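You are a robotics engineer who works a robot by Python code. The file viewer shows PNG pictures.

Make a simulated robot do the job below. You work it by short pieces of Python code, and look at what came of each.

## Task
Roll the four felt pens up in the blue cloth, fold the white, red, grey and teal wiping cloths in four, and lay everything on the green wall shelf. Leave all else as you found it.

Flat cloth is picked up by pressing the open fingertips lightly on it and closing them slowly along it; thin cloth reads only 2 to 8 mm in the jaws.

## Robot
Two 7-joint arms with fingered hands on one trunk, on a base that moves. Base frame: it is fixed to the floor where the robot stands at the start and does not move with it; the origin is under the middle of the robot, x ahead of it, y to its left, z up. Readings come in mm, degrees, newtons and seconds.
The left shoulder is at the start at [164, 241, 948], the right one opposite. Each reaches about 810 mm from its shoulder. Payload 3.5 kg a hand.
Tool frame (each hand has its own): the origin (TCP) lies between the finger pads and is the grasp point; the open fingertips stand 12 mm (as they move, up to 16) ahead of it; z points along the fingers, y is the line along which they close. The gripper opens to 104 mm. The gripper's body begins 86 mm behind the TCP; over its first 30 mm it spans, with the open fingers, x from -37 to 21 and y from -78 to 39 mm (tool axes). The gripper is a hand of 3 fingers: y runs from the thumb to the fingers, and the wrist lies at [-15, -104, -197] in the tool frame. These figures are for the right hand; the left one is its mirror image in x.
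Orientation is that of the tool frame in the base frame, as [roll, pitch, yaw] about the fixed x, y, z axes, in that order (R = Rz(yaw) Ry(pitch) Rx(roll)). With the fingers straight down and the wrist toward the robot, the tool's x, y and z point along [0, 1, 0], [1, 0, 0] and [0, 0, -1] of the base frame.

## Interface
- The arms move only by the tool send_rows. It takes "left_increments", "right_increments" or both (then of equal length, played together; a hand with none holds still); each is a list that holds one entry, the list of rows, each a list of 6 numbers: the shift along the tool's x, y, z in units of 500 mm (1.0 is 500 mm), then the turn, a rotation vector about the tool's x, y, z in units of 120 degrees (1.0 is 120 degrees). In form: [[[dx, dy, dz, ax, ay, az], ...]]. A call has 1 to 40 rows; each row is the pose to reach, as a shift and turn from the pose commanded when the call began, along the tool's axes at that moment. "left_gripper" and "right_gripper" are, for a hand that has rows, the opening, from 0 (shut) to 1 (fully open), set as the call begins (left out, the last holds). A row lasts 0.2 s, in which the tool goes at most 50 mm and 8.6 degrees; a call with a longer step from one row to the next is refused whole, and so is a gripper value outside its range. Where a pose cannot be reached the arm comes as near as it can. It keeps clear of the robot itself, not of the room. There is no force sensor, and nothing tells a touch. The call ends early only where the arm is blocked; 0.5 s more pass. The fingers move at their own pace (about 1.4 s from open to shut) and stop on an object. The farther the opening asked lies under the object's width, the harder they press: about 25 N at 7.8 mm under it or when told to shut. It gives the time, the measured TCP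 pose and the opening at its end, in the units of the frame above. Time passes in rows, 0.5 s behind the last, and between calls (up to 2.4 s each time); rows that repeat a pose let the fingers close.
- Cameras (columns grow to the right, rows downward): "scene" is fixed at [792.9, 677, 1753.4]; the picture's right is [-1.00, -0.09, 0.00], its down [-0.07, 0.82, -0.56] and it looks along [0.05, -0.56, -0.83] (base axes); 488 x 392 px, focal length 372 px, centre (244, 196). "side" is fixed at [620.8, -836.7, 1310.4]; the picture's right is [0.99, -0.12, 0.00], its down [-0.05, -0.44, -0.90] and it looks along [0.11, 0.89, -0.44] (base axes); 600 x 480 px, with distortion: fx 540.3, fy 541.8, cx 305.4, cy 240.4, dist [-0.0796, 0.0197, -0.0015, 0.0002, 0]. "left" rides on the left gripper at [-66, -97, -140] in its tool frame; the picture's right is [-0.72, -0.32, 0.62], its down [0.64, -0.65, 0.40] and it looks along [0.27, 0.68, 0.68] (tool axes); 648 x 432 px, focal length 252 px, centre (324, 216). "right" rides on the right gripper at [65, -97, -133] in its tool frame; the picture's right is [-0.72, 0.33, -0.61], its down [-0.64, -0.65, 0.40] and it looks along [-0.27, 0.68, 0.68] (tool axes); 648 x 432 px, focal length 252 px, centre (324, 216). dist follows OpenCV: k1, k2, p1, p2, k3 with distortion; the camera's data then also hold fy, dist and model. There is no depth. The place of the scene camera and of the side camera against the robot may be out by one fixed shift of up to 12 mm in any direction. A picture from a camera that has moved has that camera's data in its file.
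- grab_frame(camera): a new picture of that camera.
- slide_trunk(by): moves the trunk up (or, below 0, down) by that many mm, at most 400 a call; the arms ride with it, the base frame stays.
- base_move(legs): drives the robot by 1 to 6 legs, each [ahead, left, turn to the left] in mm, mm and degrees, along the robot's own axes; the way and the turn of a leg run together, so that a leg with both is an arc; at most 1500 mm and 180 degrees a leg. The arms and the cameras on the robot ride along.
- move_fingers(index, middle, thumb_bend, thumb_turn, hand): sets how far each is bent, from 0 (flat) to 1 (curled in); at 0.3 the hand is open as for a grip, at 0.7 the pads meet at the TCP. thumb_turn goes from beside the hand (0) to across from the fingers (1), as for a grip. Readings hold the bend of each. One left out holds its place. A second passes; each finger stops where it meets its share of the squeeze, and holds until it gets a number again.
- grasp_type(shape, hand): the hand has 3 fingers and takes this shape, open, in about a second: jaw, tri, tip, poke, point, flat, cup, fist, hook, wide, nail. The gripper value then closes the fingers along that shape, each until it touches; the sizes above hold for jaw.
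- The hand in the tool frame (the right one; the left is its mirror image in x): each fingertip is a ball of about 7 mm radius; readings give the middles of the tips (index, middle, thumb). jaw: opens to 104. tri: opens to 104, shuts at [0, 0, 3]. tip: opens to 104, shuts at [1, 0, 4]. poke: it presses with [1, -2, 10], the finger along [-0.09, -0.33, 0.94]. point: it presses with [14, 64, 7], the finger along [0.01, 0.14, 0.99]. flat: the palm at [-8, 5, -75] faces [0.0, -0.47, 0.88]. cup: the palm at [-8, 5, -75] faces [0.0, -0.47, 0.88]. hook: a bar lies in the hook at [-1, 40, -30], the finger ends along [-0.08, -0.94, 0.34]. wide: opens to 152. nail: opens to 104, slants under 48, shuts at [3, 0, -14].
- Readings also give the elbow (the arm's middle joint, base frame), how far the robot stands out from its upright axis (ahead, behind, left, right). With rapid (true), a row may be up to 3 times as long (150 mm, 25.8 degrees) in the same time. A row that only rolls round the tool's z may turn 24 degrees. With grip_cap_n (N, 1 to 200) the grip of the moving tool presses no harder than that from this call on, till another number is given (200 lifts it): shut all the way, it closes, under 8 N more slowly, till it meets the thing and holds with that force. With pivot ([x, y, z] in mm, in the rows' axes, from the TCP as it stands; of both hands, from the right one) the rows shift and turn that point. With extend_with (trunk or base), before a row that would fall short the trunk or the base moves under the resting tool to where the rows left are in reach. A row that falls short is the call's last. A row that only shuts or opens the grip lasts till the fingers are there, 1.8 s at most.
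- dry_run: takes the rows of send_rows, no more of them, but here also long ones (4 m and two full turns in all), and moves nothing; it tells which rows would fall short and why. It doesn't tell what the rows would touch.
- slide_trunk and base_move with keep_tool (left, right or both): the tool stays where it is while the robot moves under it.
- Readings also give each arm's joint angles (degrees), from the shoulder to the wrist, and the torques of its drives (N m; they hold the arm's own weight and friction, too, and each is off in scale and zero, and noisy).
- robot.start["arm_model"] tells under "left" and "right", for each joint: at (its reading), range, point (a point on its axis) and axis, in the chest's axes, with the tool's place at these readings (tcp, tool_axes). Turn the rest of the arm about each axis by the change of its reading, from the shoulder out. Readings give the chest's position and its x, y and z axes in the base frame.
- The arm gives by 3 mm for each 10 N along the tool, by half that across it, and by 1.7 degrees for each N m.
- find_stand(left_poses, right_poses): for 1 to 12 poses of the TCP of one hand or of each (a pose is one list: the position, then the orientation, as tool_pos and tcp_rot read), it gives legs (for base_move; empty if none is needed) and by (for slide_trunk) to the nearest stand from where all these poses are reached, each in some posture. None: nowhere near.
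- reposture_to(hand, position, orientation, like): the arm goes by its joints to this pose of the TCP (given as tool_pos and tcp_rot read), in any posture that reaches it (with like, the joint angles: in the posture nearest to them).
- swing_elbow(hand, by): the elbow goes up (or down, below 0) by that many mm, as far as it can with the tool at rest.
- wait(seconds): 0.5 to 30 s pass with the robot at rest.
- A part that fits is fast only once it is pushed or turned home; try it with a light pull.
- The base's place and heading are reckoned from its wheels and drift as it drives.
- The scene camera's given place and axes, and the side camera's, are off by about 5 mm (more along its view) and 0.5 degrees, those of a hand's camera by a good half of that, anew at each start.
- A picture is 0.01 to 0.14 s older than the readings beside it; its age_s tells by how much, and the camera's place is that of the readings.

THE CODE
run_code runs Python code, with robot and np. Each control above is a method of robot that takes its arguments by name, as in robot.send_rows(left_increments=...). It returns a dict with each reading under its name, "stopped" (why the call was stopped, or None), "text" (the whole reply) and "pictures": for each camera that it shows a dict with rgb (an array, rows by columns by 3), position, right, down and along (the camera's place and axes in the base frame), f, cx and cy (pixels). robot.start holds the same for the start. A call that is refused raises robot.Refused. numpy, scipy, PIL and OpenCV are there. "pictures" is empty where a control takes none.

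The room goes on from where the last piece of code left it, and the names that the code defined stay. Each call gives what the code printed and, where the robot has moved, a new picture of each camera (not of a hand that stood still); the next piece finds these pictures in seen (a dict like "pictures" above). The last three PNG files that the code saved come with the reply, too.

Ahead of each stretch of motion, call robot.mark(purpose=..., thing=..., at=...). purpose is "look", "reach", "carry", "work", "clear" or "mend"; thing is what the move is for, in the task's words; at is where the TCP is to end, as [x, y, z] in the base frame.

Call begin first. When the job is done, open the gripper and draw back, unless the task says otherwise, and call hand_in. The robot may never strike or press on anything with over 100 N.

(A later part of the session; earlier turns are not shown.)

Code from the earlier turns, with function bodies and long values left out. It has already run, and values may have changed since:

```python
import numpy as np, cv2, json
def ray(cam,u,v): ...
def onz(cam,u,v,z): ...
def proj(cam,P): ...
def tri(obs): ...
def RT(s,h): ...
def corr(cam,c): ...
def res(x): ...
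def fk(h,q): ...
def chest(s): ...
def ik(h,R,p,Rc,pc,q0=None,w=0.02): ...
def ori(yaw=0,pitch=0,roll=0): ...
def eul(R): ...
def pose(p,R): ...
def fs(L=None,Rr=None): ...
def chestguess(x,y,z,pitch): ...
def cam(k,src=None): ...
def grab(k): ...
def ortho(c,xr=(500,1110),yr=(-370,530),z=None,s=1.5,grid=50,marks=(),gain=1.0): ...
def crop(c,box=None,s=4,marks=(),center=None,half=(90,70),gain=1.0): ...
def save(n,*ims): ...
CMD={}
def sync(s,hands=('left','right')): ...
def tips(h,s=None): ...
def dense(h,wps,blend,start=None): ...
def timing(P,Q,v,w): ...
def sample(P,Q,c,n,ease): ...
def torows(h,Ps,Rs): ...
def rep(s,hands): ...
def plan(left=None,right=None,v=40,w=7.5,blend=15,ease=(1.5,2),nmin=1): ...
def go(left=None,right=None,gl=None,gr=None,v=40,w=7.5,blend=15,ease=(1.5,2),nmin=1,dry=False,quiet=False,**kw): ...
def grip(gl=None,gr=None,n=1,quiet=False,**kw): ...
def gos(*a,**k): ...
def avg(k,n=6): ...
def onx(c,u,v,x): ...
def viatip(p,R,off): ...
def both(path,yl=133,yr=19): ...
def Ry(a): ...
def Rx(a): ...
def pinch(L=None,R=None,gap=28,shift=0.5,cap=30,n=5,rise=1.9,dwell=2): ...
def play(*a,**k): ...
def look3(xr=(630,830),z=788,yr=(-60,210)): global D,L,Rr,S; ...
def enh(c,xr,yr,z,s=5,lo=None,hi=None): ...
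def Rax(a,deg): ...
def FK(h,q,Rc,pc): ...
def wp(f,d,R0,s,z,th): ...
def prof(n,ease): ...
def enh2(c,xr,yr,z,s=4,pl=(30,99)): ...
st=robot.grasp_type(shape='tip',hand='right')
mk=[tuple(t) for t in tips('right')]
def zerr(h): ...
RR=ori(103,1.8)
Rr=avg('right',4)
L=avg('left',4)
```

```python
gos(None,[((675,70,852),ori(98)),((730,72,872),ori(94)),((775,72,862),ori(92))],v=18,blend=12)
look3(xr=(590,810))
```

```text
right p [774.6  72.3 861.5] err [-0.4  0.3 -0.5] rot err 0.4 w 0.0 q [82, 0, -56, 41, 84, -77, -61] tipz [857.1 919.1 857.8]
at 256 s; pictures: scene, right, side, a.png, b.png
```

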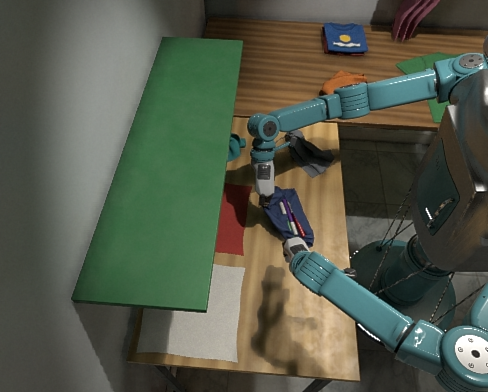

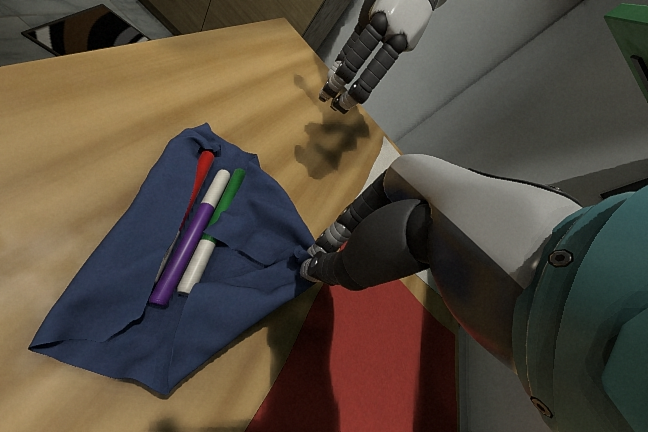

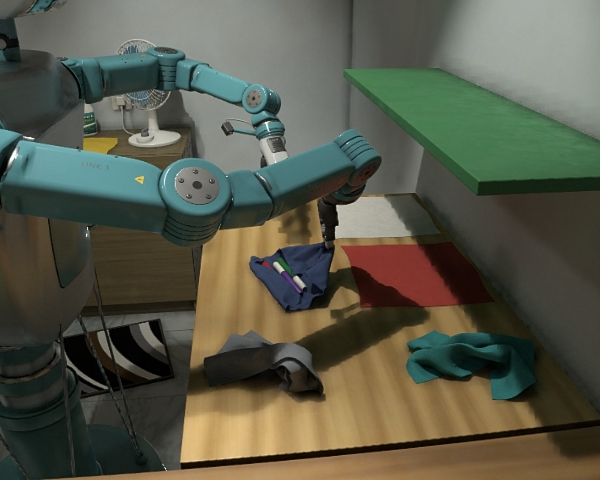

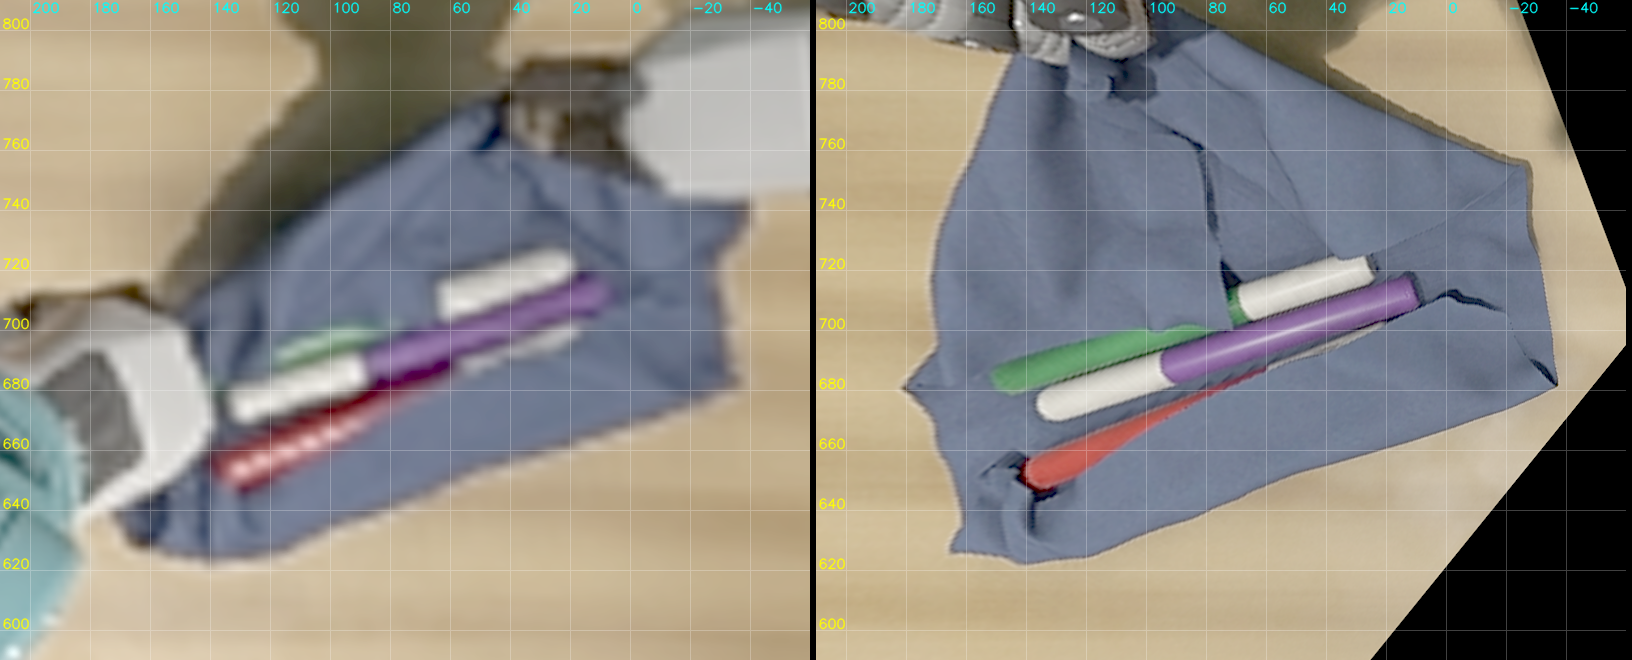

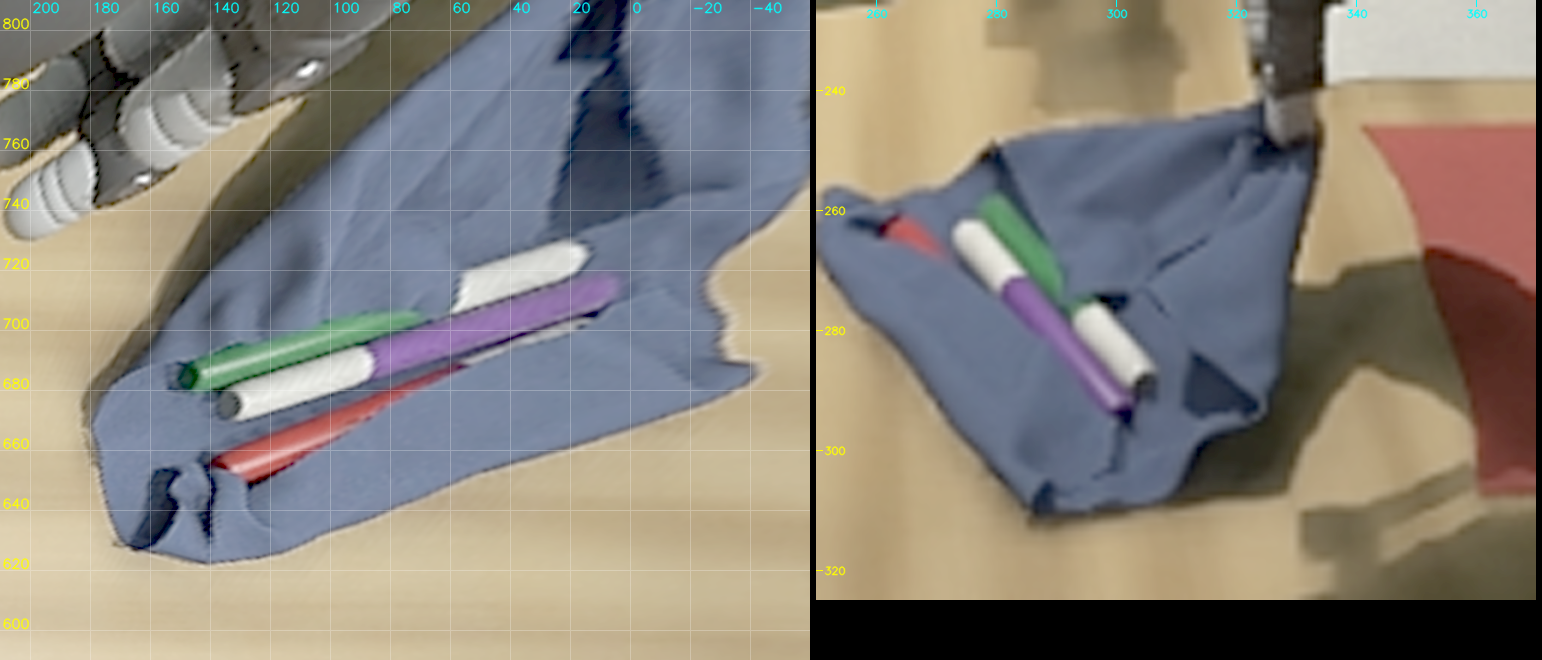

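```python
Rr=avg('right',8);L=avg('left',8);D=avg('side',12)
save('a',crop(Rr,(130,110,330,330),5,gain=2.4))
save('b',crop(L,(260,60,440,230),6,gain=2.4))
save('c',crop(D,(245,235,340,315),12,gain=2.4))
```

```text
at 259 s; pictures: a.png, b.png, c.png
```

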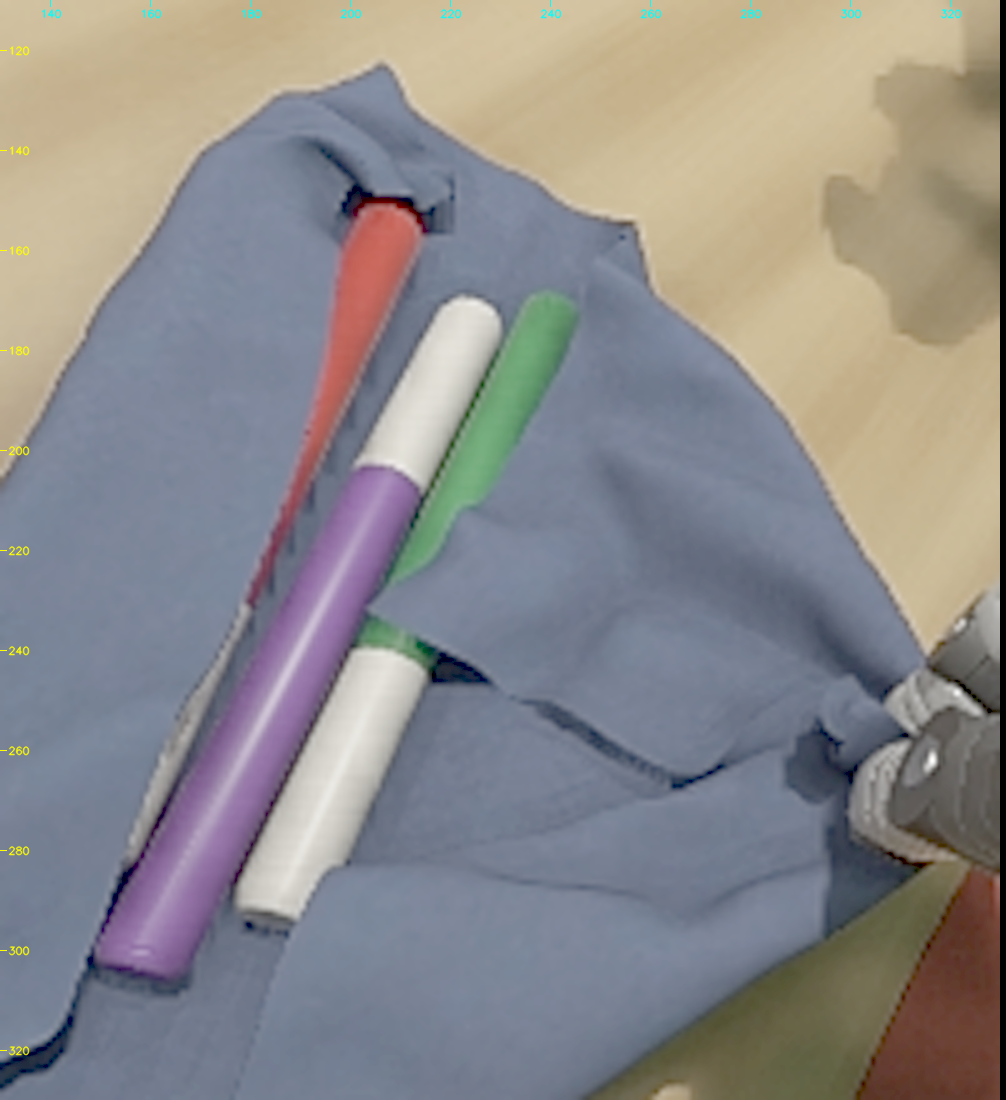

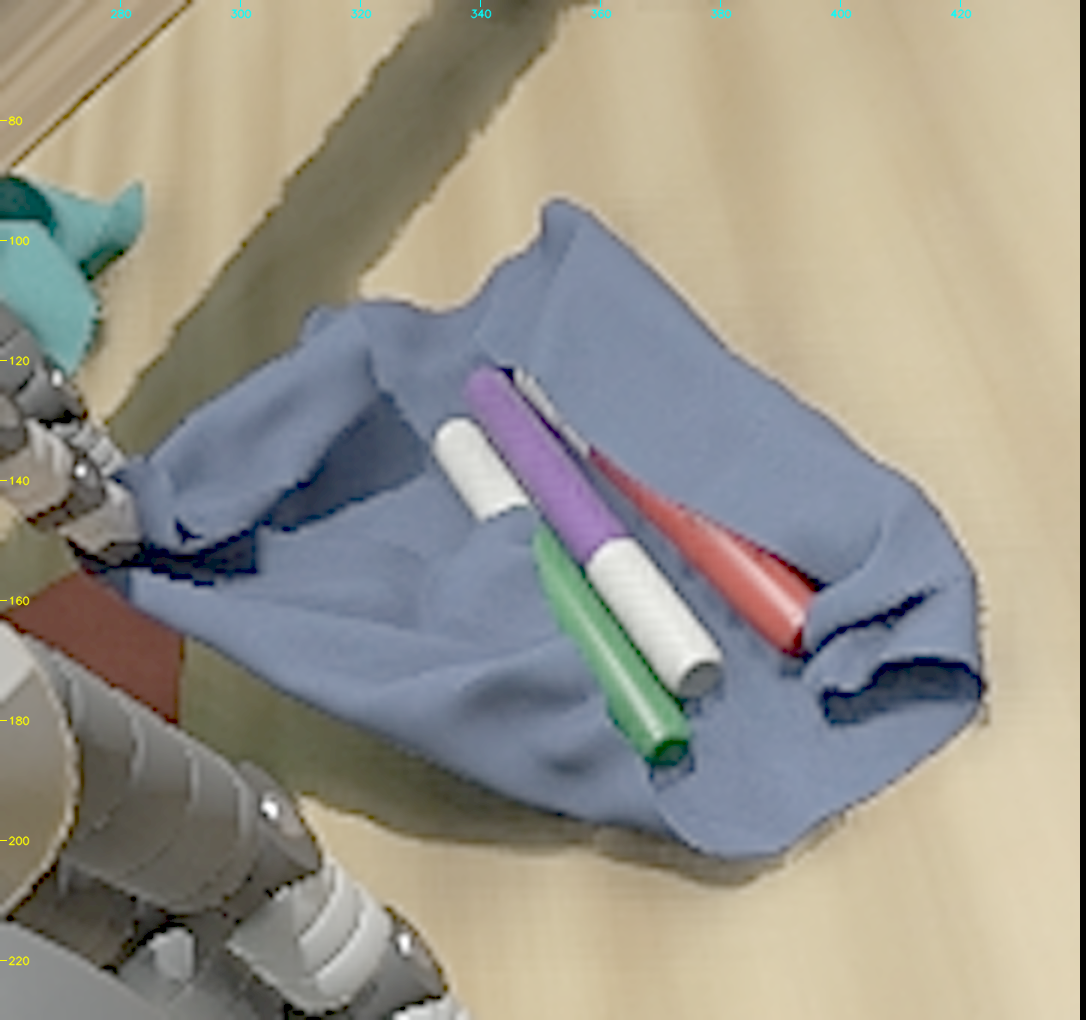

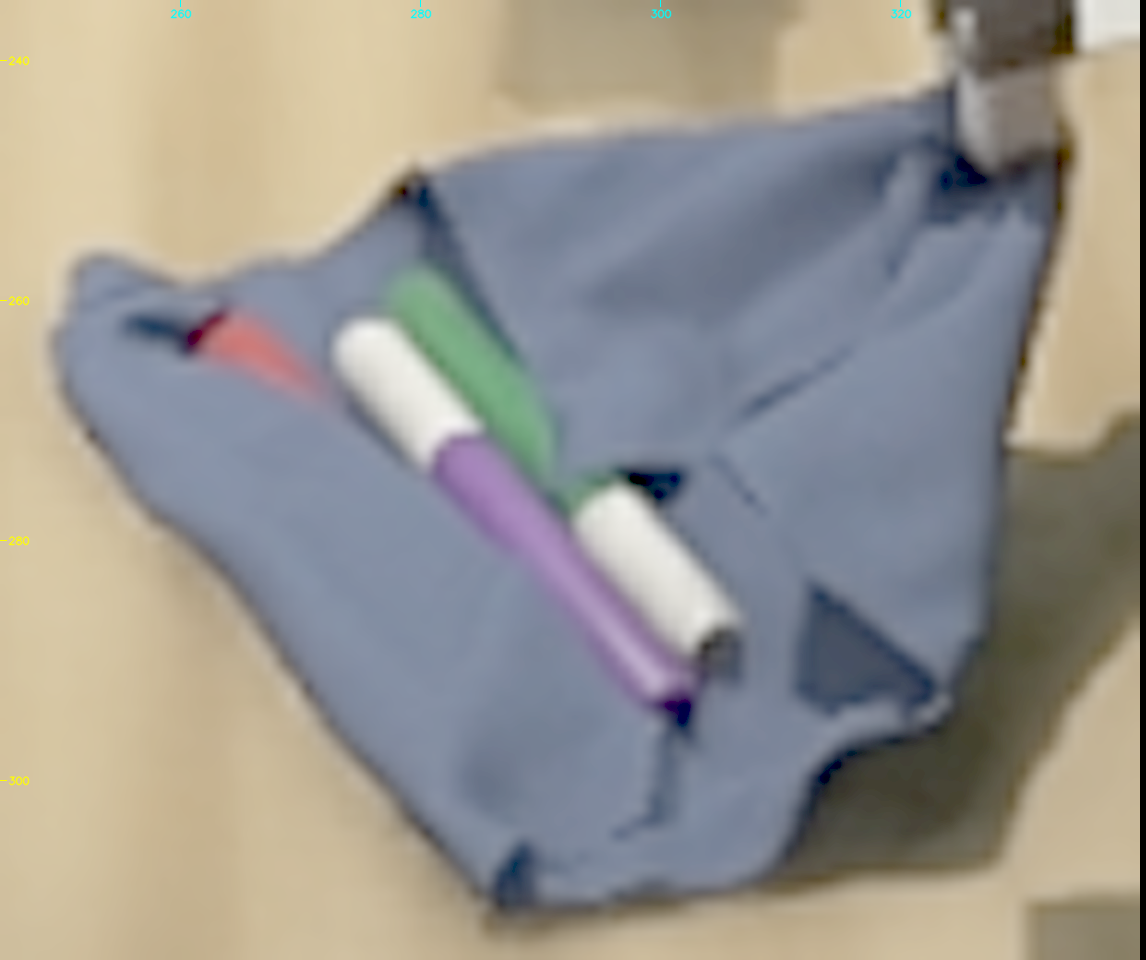

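```python
robot.mark(purpose='mend',thing='blue cloth',at=[648,88,804])
st=robot.grasp_type(shape='tip',hand='left')
RL=ori(-71,1.8)
gos([((662,140,850),RL),((647.5,88,828),RL),((647.5,88,812),RL)],[((806,76,842),ori(85))],gl=30,v=28,blend=10,ease=(1.5,3),nmin=9)
print(st['left_fingertips'])
D=avg('side',6);Rr=avg('right',4);L=avg('left',4);S=avg('scene',4)
mk=[tuple(t) for t in tips('left')[[0,2]]]
save('a',ortho(Rr,(590,800),(-50,200),z=793,s=3.2,grid=20,gain=2.4,marks=mk),ortho(L,(590,800),(-50,200),z=793,s=3.2,grid=20,gain=2.4,marks=mk))
```

```text
left p [647.4  88.5 812.1] err [-0.1  0.5  0.1] rot err 0.3 w 28.0 q [97, 34, -109, 105, 79, -32, 3] tipz [809.  858.5 809. ]
right p [804.7  75.7 841.9] err [-1.3 -0.3 -0.1] rot err 0.4 w 0.0 q [89, -10, -64, 13, 95, -70, -71] tipz [837.5 899.6 838. ]
[[0.5, 20.6, 3.7], [8.9, -2.1, -46.5], [0.0, -23.2, 2.5]]
at 262 s; pictures: scene, right, left, side, a.png
```

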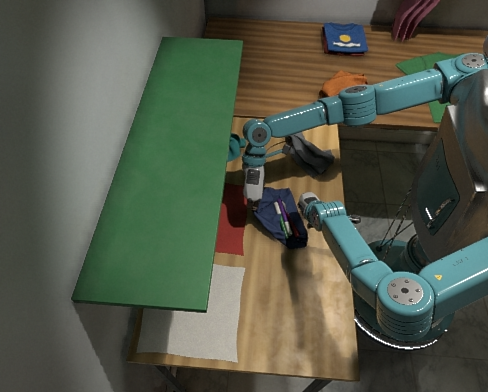

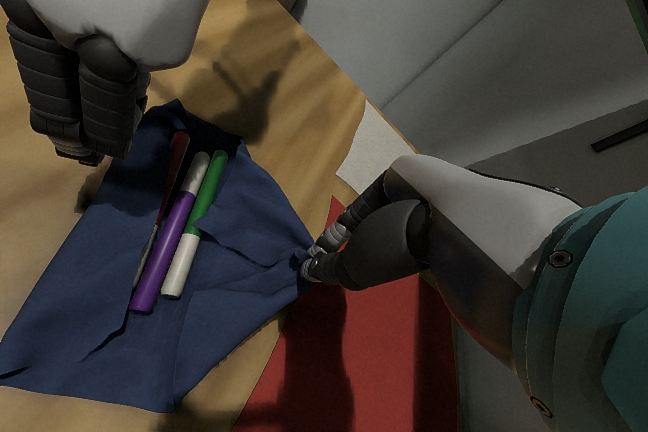

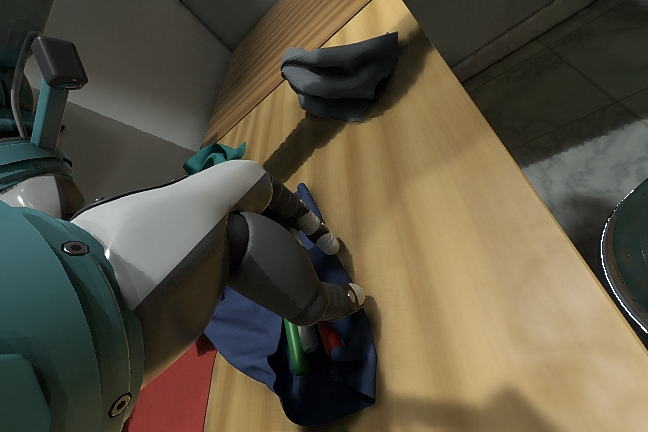

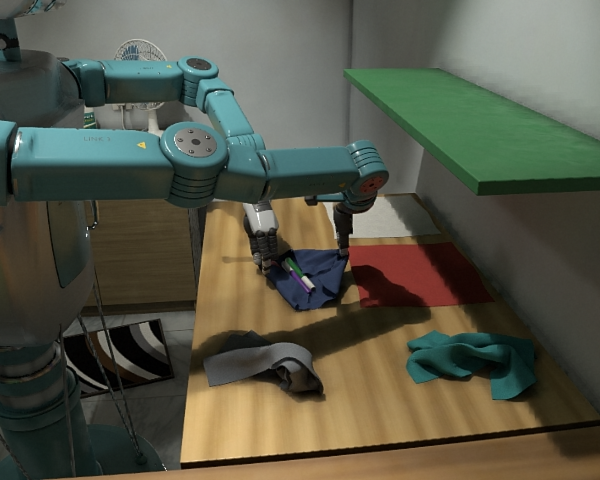

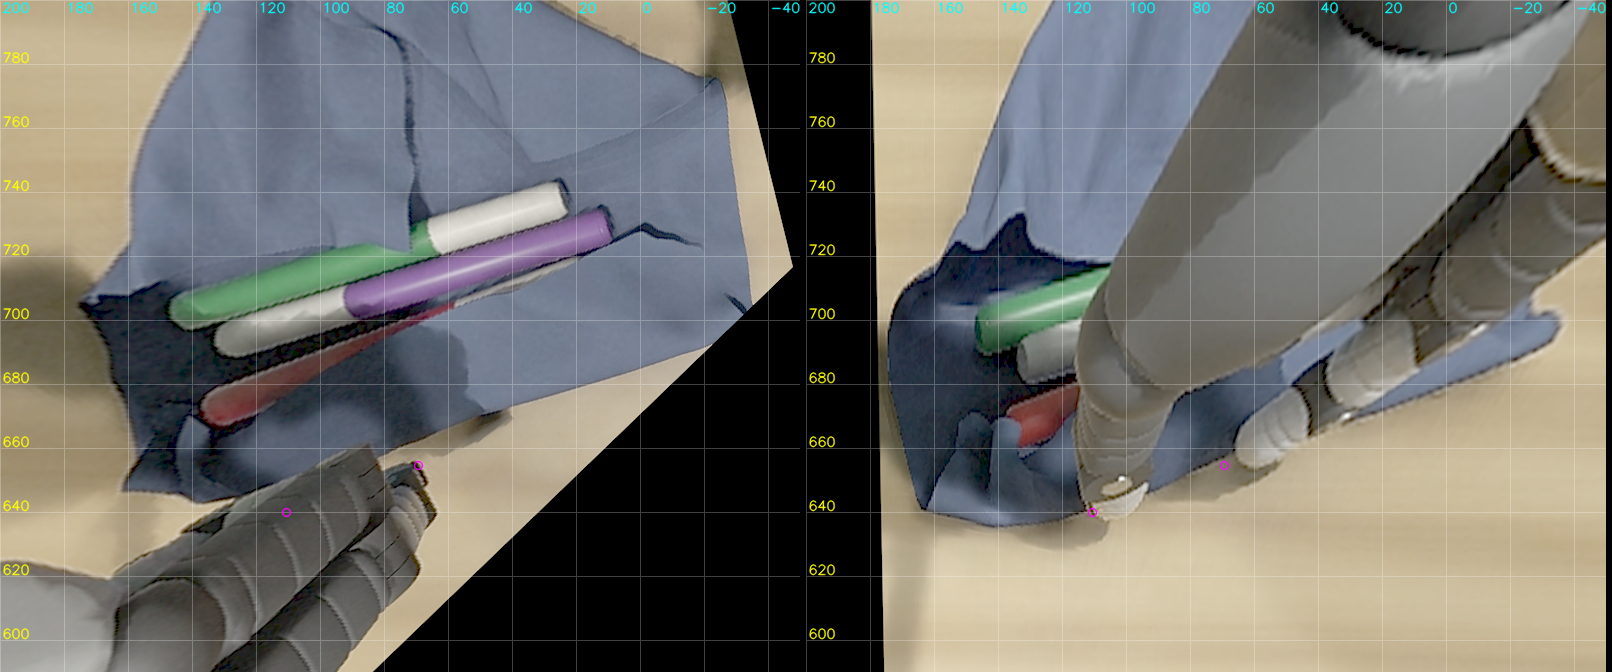

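```python
gos([((664,89,813),RL),((664.5,89,808),RL)],v=10,blend=2)
if zerr('left')<1.5:
    go([((664.5,89,803.8),RL)],v=4)
print(tips('left'),st['left_fingertips'],zerr('left'))
D=avg('side',6);Rr=avg('right',4);L=avg('left',4);S=avg('scene',4)
mk=[tuple(t) for t in tips('left')[[0,2]]]
save('a',ortho(Rr,(610,800),(-50,200),z=793,s=3.2,grid=20,gain=2.4,marks=mk),ortho(L,(610,800),(-50,200),z=793,s=3.2,grid=20,gain=2.4,marks=mk))
```

```text
left p [664.9  89.  808.1] err [0.4 0.  0.1] rot err 0.4 w 28.0 q [96, 33, -108, 100, 84, -32, -3] tipz [804.9 854.5 805. ]
left p [665.2  89.2 806.2] err [0.7 0.2 2.4] rot err 0.3 w 28.3 q [96, 33, -108, 100, 84, -31, -3] tipz [803.1 852.6 803.1]
[[672.5  69.8 803.1]
 [672.5  95.3 852.6]
 [657.6 111.  803.1]] [[0.5, 20.6, 3.7], [8.9, -2.1, -46.5], [0.0, -23.2, 2.5]] 2.400000000000091
at 264 s; pictures: scene, left, side, a.png
```

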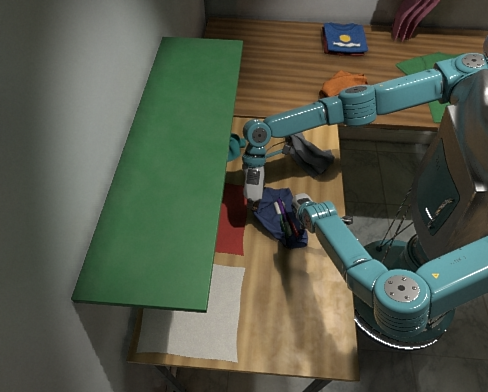

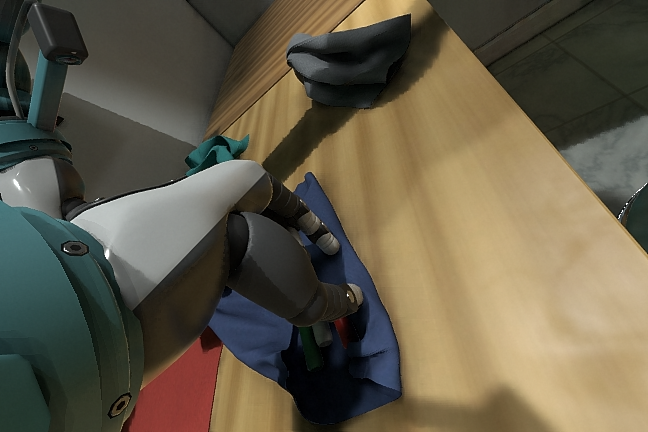

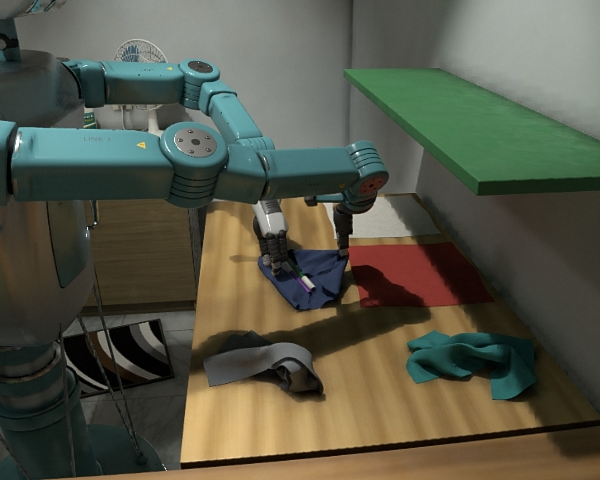

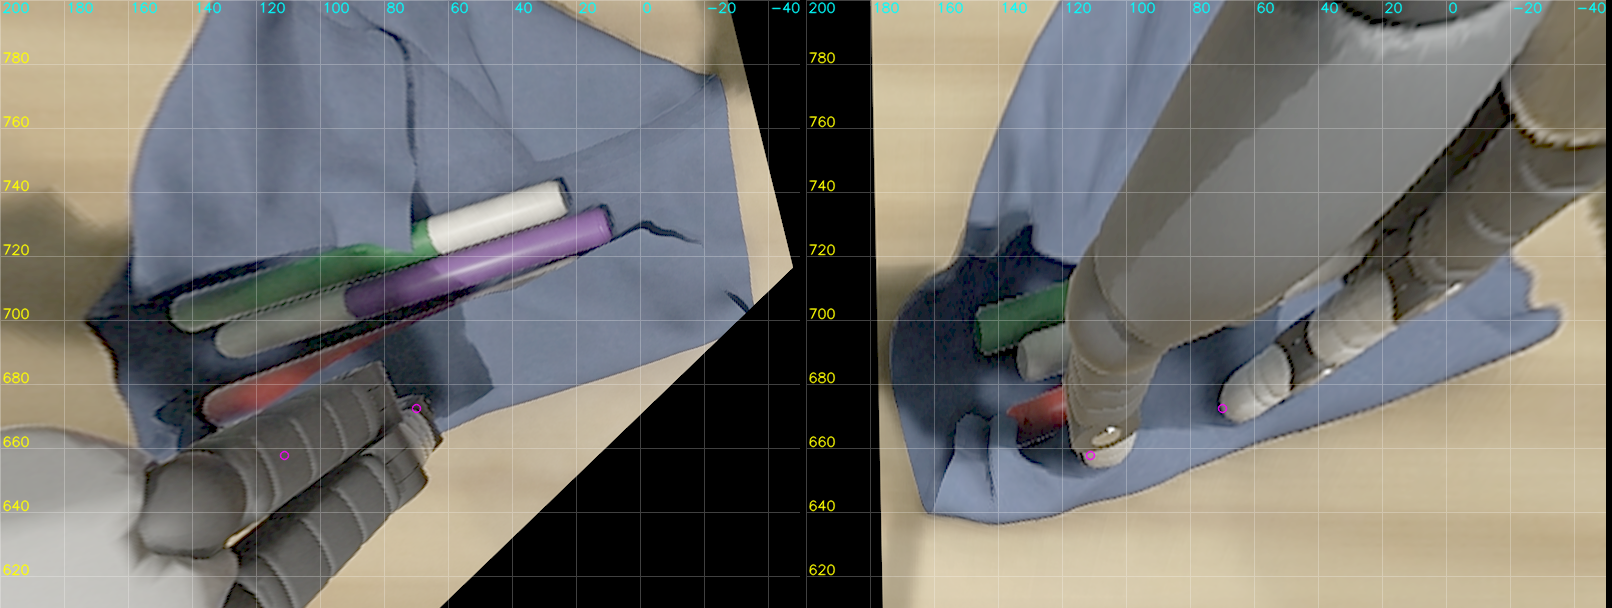

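```python
pinch(L=1,gap=30,shift=0.0,cap=30)
nn=np.array([0.945,0.327,0]); p0=CMD['left'][1].copy()
robot.mark(purpose='work',thing='blue cloth',at=[704,102,809])
gos([(p0+[0,0,14]+nn*3,),(p0+[0,0,17]+nn*20,)],v=6,ease=(4,2),blend=4)
D=avg('side',6);Rr=avg('right',4);L=avg('left',4);S=avg('scene',4)
save('a',crop(Rr,(0,60,330,420),3,gain=2.6),crop(L,(200,150,440,432),3.5,gain=2.6))
save('b',crop(D,(245,235,355,320),10,gain=2.4))
```

```text
left w 0.0 tips [[-3.7, -10.9, -1.0], [8.5, -3.4, -51.1], [7.1, 4.7, -0.4]] err [-0.4  0.1 -0.1]
left p [683.2  96.3 822.1] err [-0.2  0.8 -0.6] rot err 0.4 w 0.0 q [97, 34, -106, 97, 90, -34, -10] tipz [822.  874.4 823.5]
at 269 s; pictures: scene, left, side, a.png, b.png
```

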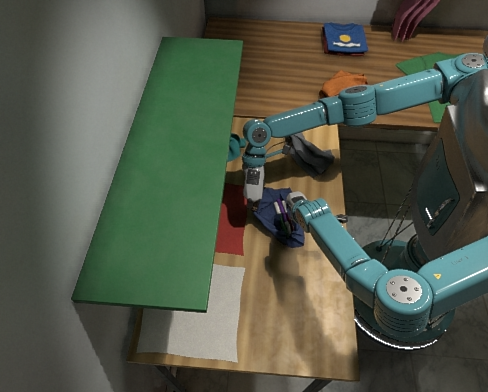

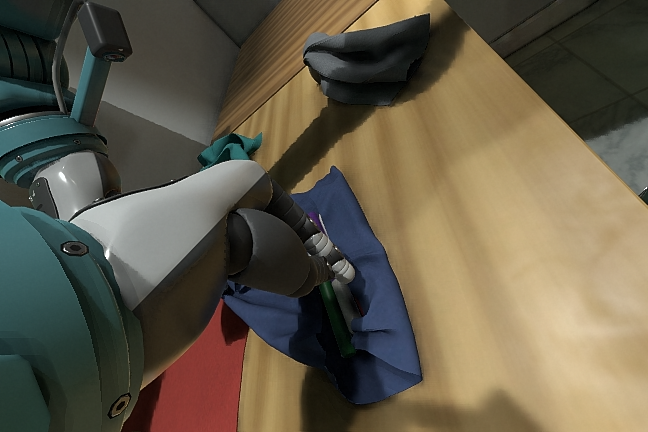

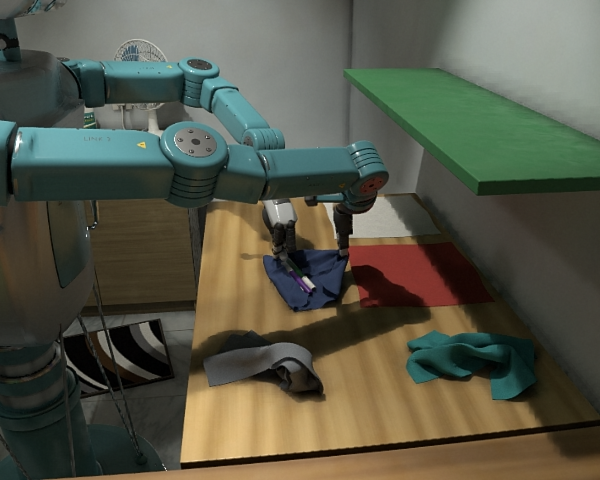

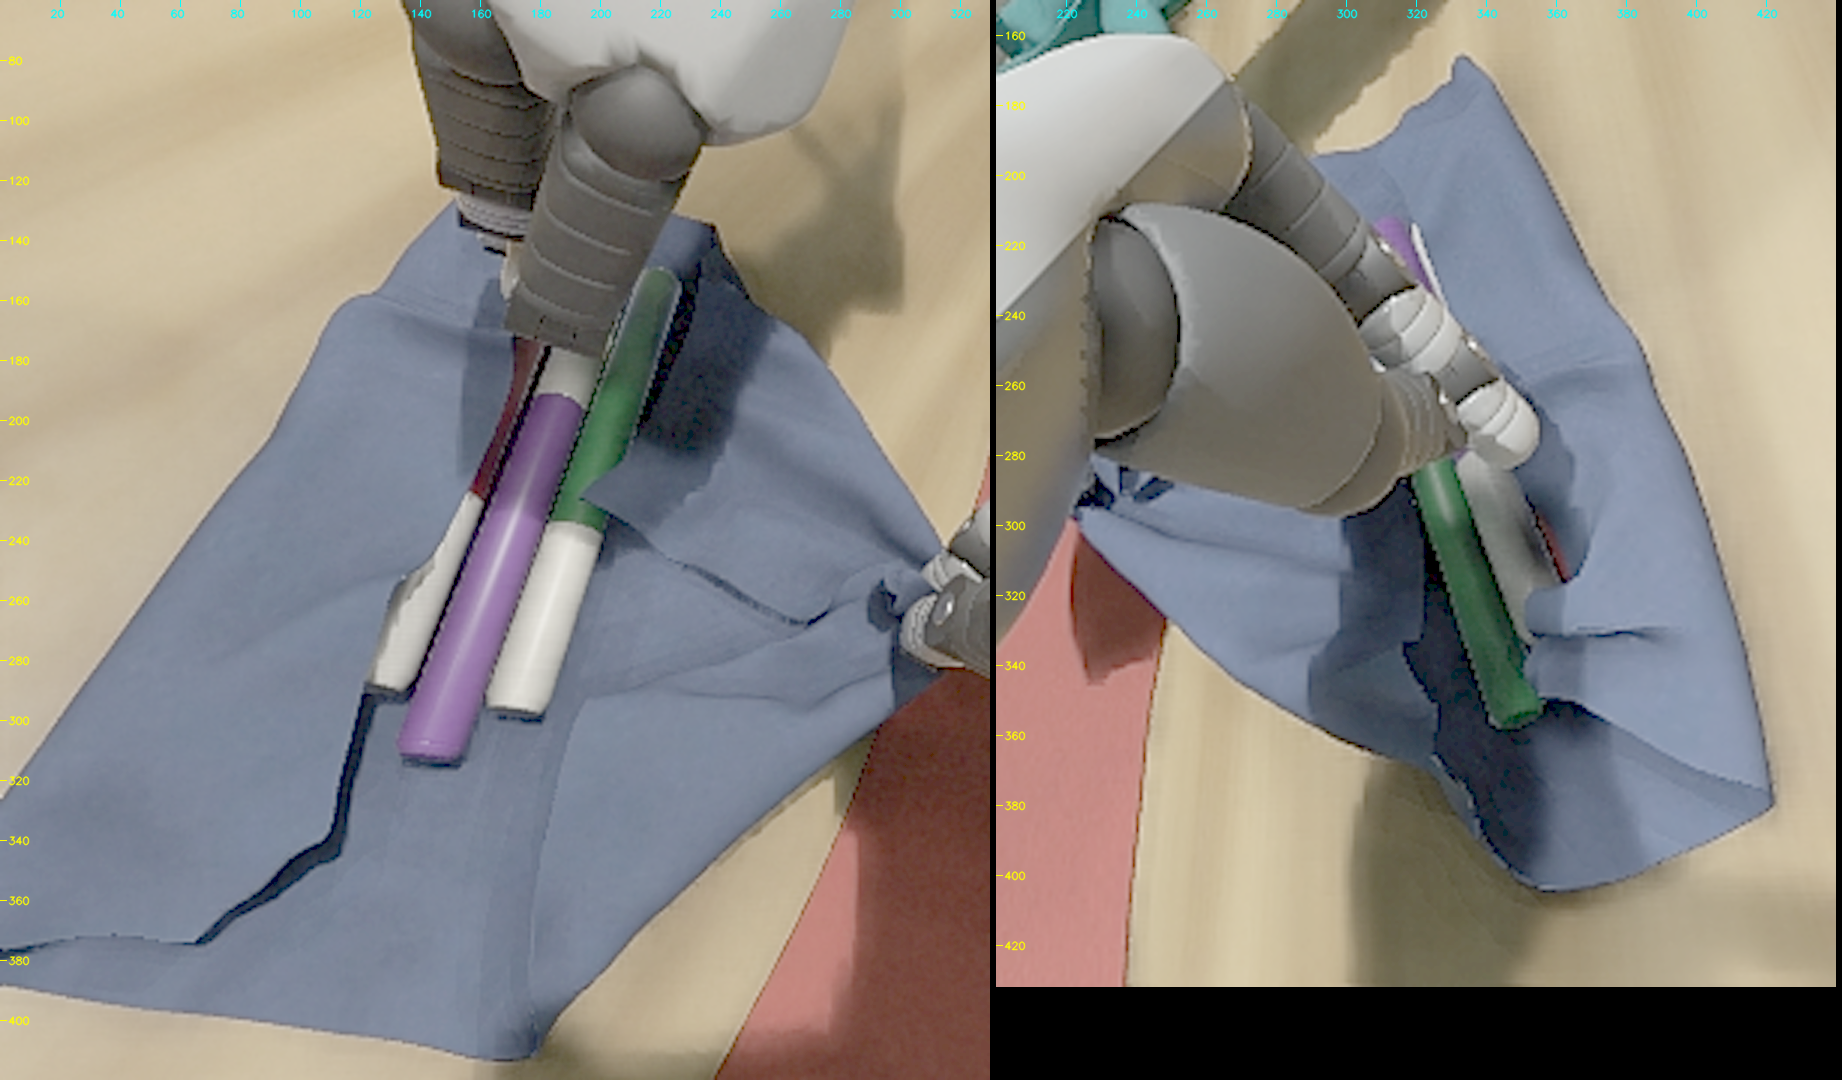

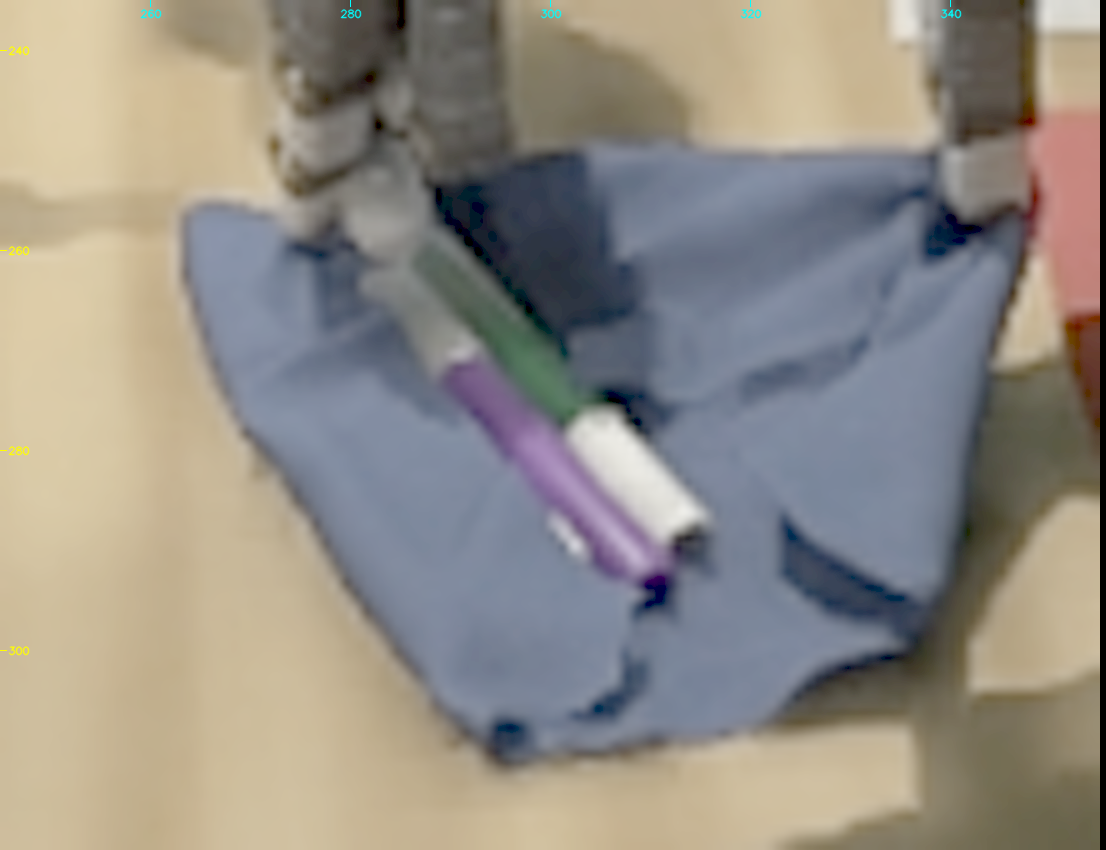

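```python
robot.mark(purpose='mend',thing='blue cloth',at=[668,88,804])
st=robot.grasp_type(shape='jaw',hand='left')
RL=ori(-72,0.7)
gos([((669,88,816),RL)],gl=30,v=10,nmin=6)
print(st['left_fingertips'])
D=avg('side',6);Rr=avg('right',4);L=avg('left',4);S=avg('scene',4)
mk=[tuple(t) for t in tips('left')]
save('a',ortho(Rr,(610,800),(-50,200),z=789,s=3.2,grid=20,gain=2.4,marks=mk),ortho(L,(610,800),(-50,200),z=789,s=3.2,grid=20,gain=2.4,marks=mk))
```

```text
left p [668.9  88.4 815.7] err [-0.1  0.4 -0.3] rot err 0.3 w 30.0 q [98, 32, -108, 100, 87, -33, -5] tipz [812.2 811.9 813.3]
[[-6.0, 19.7, 3.7], [10.8, 20.2, 4.0], [0.1, -20.7, 2.2]]
at 272 s; pictures: scene, left, side, a.png
```

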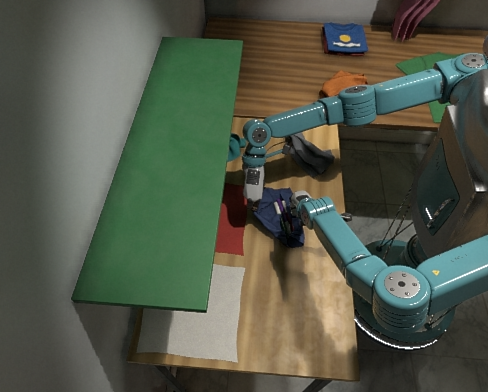

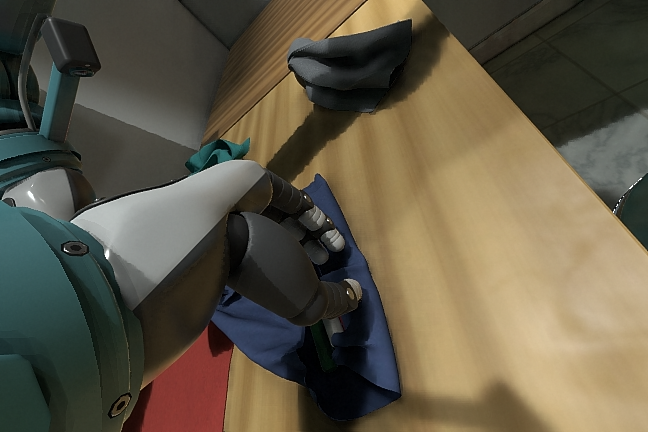

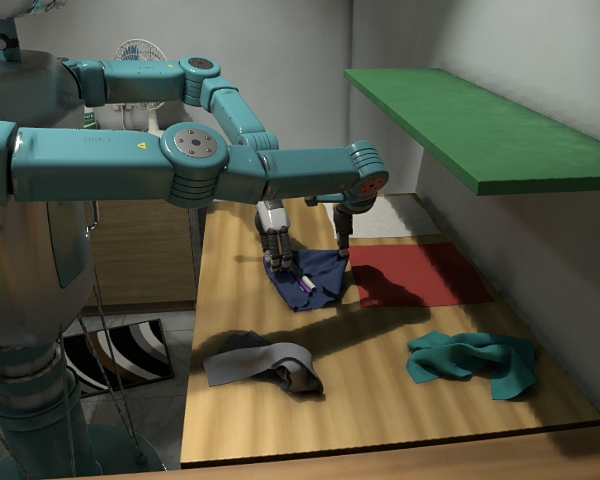

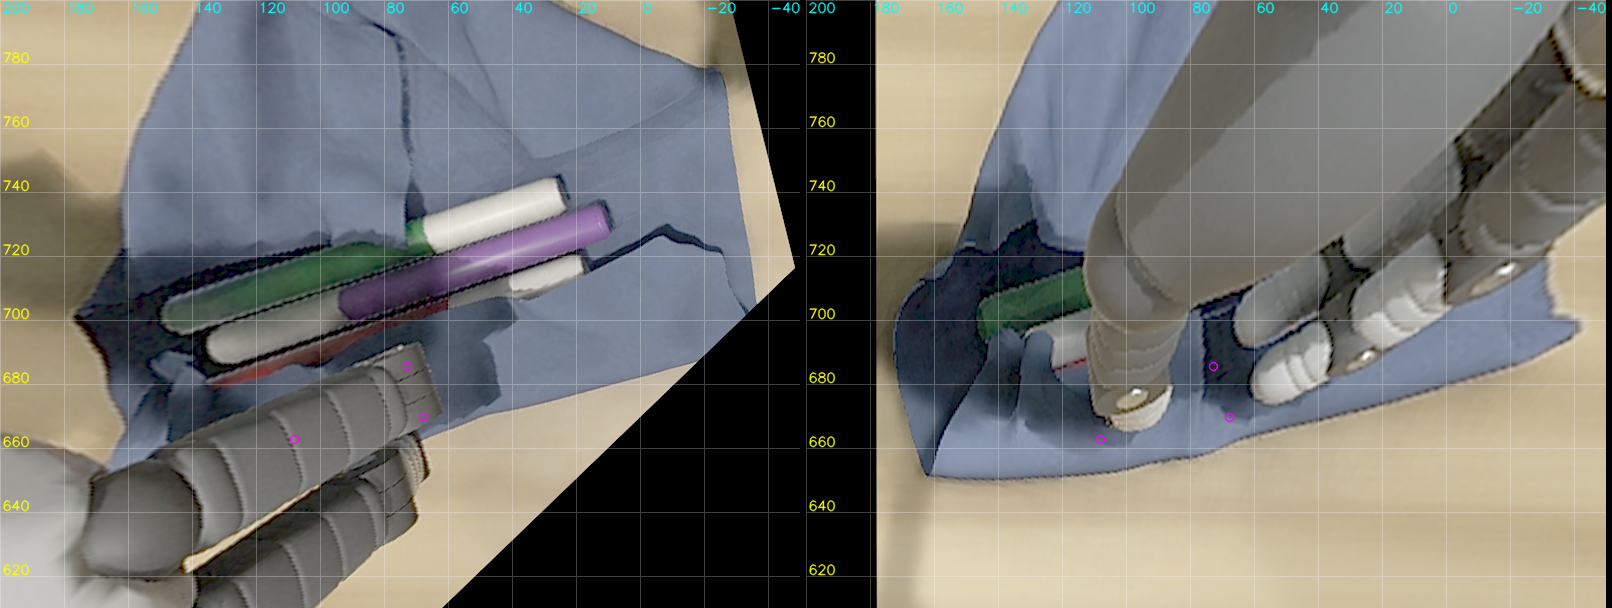

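```python
RL=ori(-69,1.3)
gos([((670,88,808),RL),((670,88,803.4),RL)],v=5,blend=1.5)
print(tips('left'),zerr('left'))
if zerr('left')>1.2:
    pinch(L=1,gap=30,shift=0.0,cap=30)
    p0=CMD['left'][1].copy()
    gos([(p0+[0,0,14]+nn*3,),(p0+[0,0,16]+nn*12,)],v=6,ease=(4,2),blend=4)
D=avg('side',6);Rr=avg('right',4);L=avg('left',4);S=avg('scene',4)
save('a',crop(Rr,(0,60,330,420),3,gain=2.6),crop(L,(200,150,440,432),3.5,gain=2.6))
save('b',crop(D,(245,235,355,320),10,gain=2.4))
```

```text
left p [670.2  88.3 803.8] err [0.2 0.3 0.4] rot err 0.2 w 28.8 q [97, 32, -109, 100, 82, -31, 1] tipz [800.1 800.7 800.3]
[[673.   65.7 800.1]
 [689.2  72.4 800.7]
 [661.6 109.8 800.3]] 0.3999999999998636
at 273 s; pictures: scene, left, side, a.png, b.png
```

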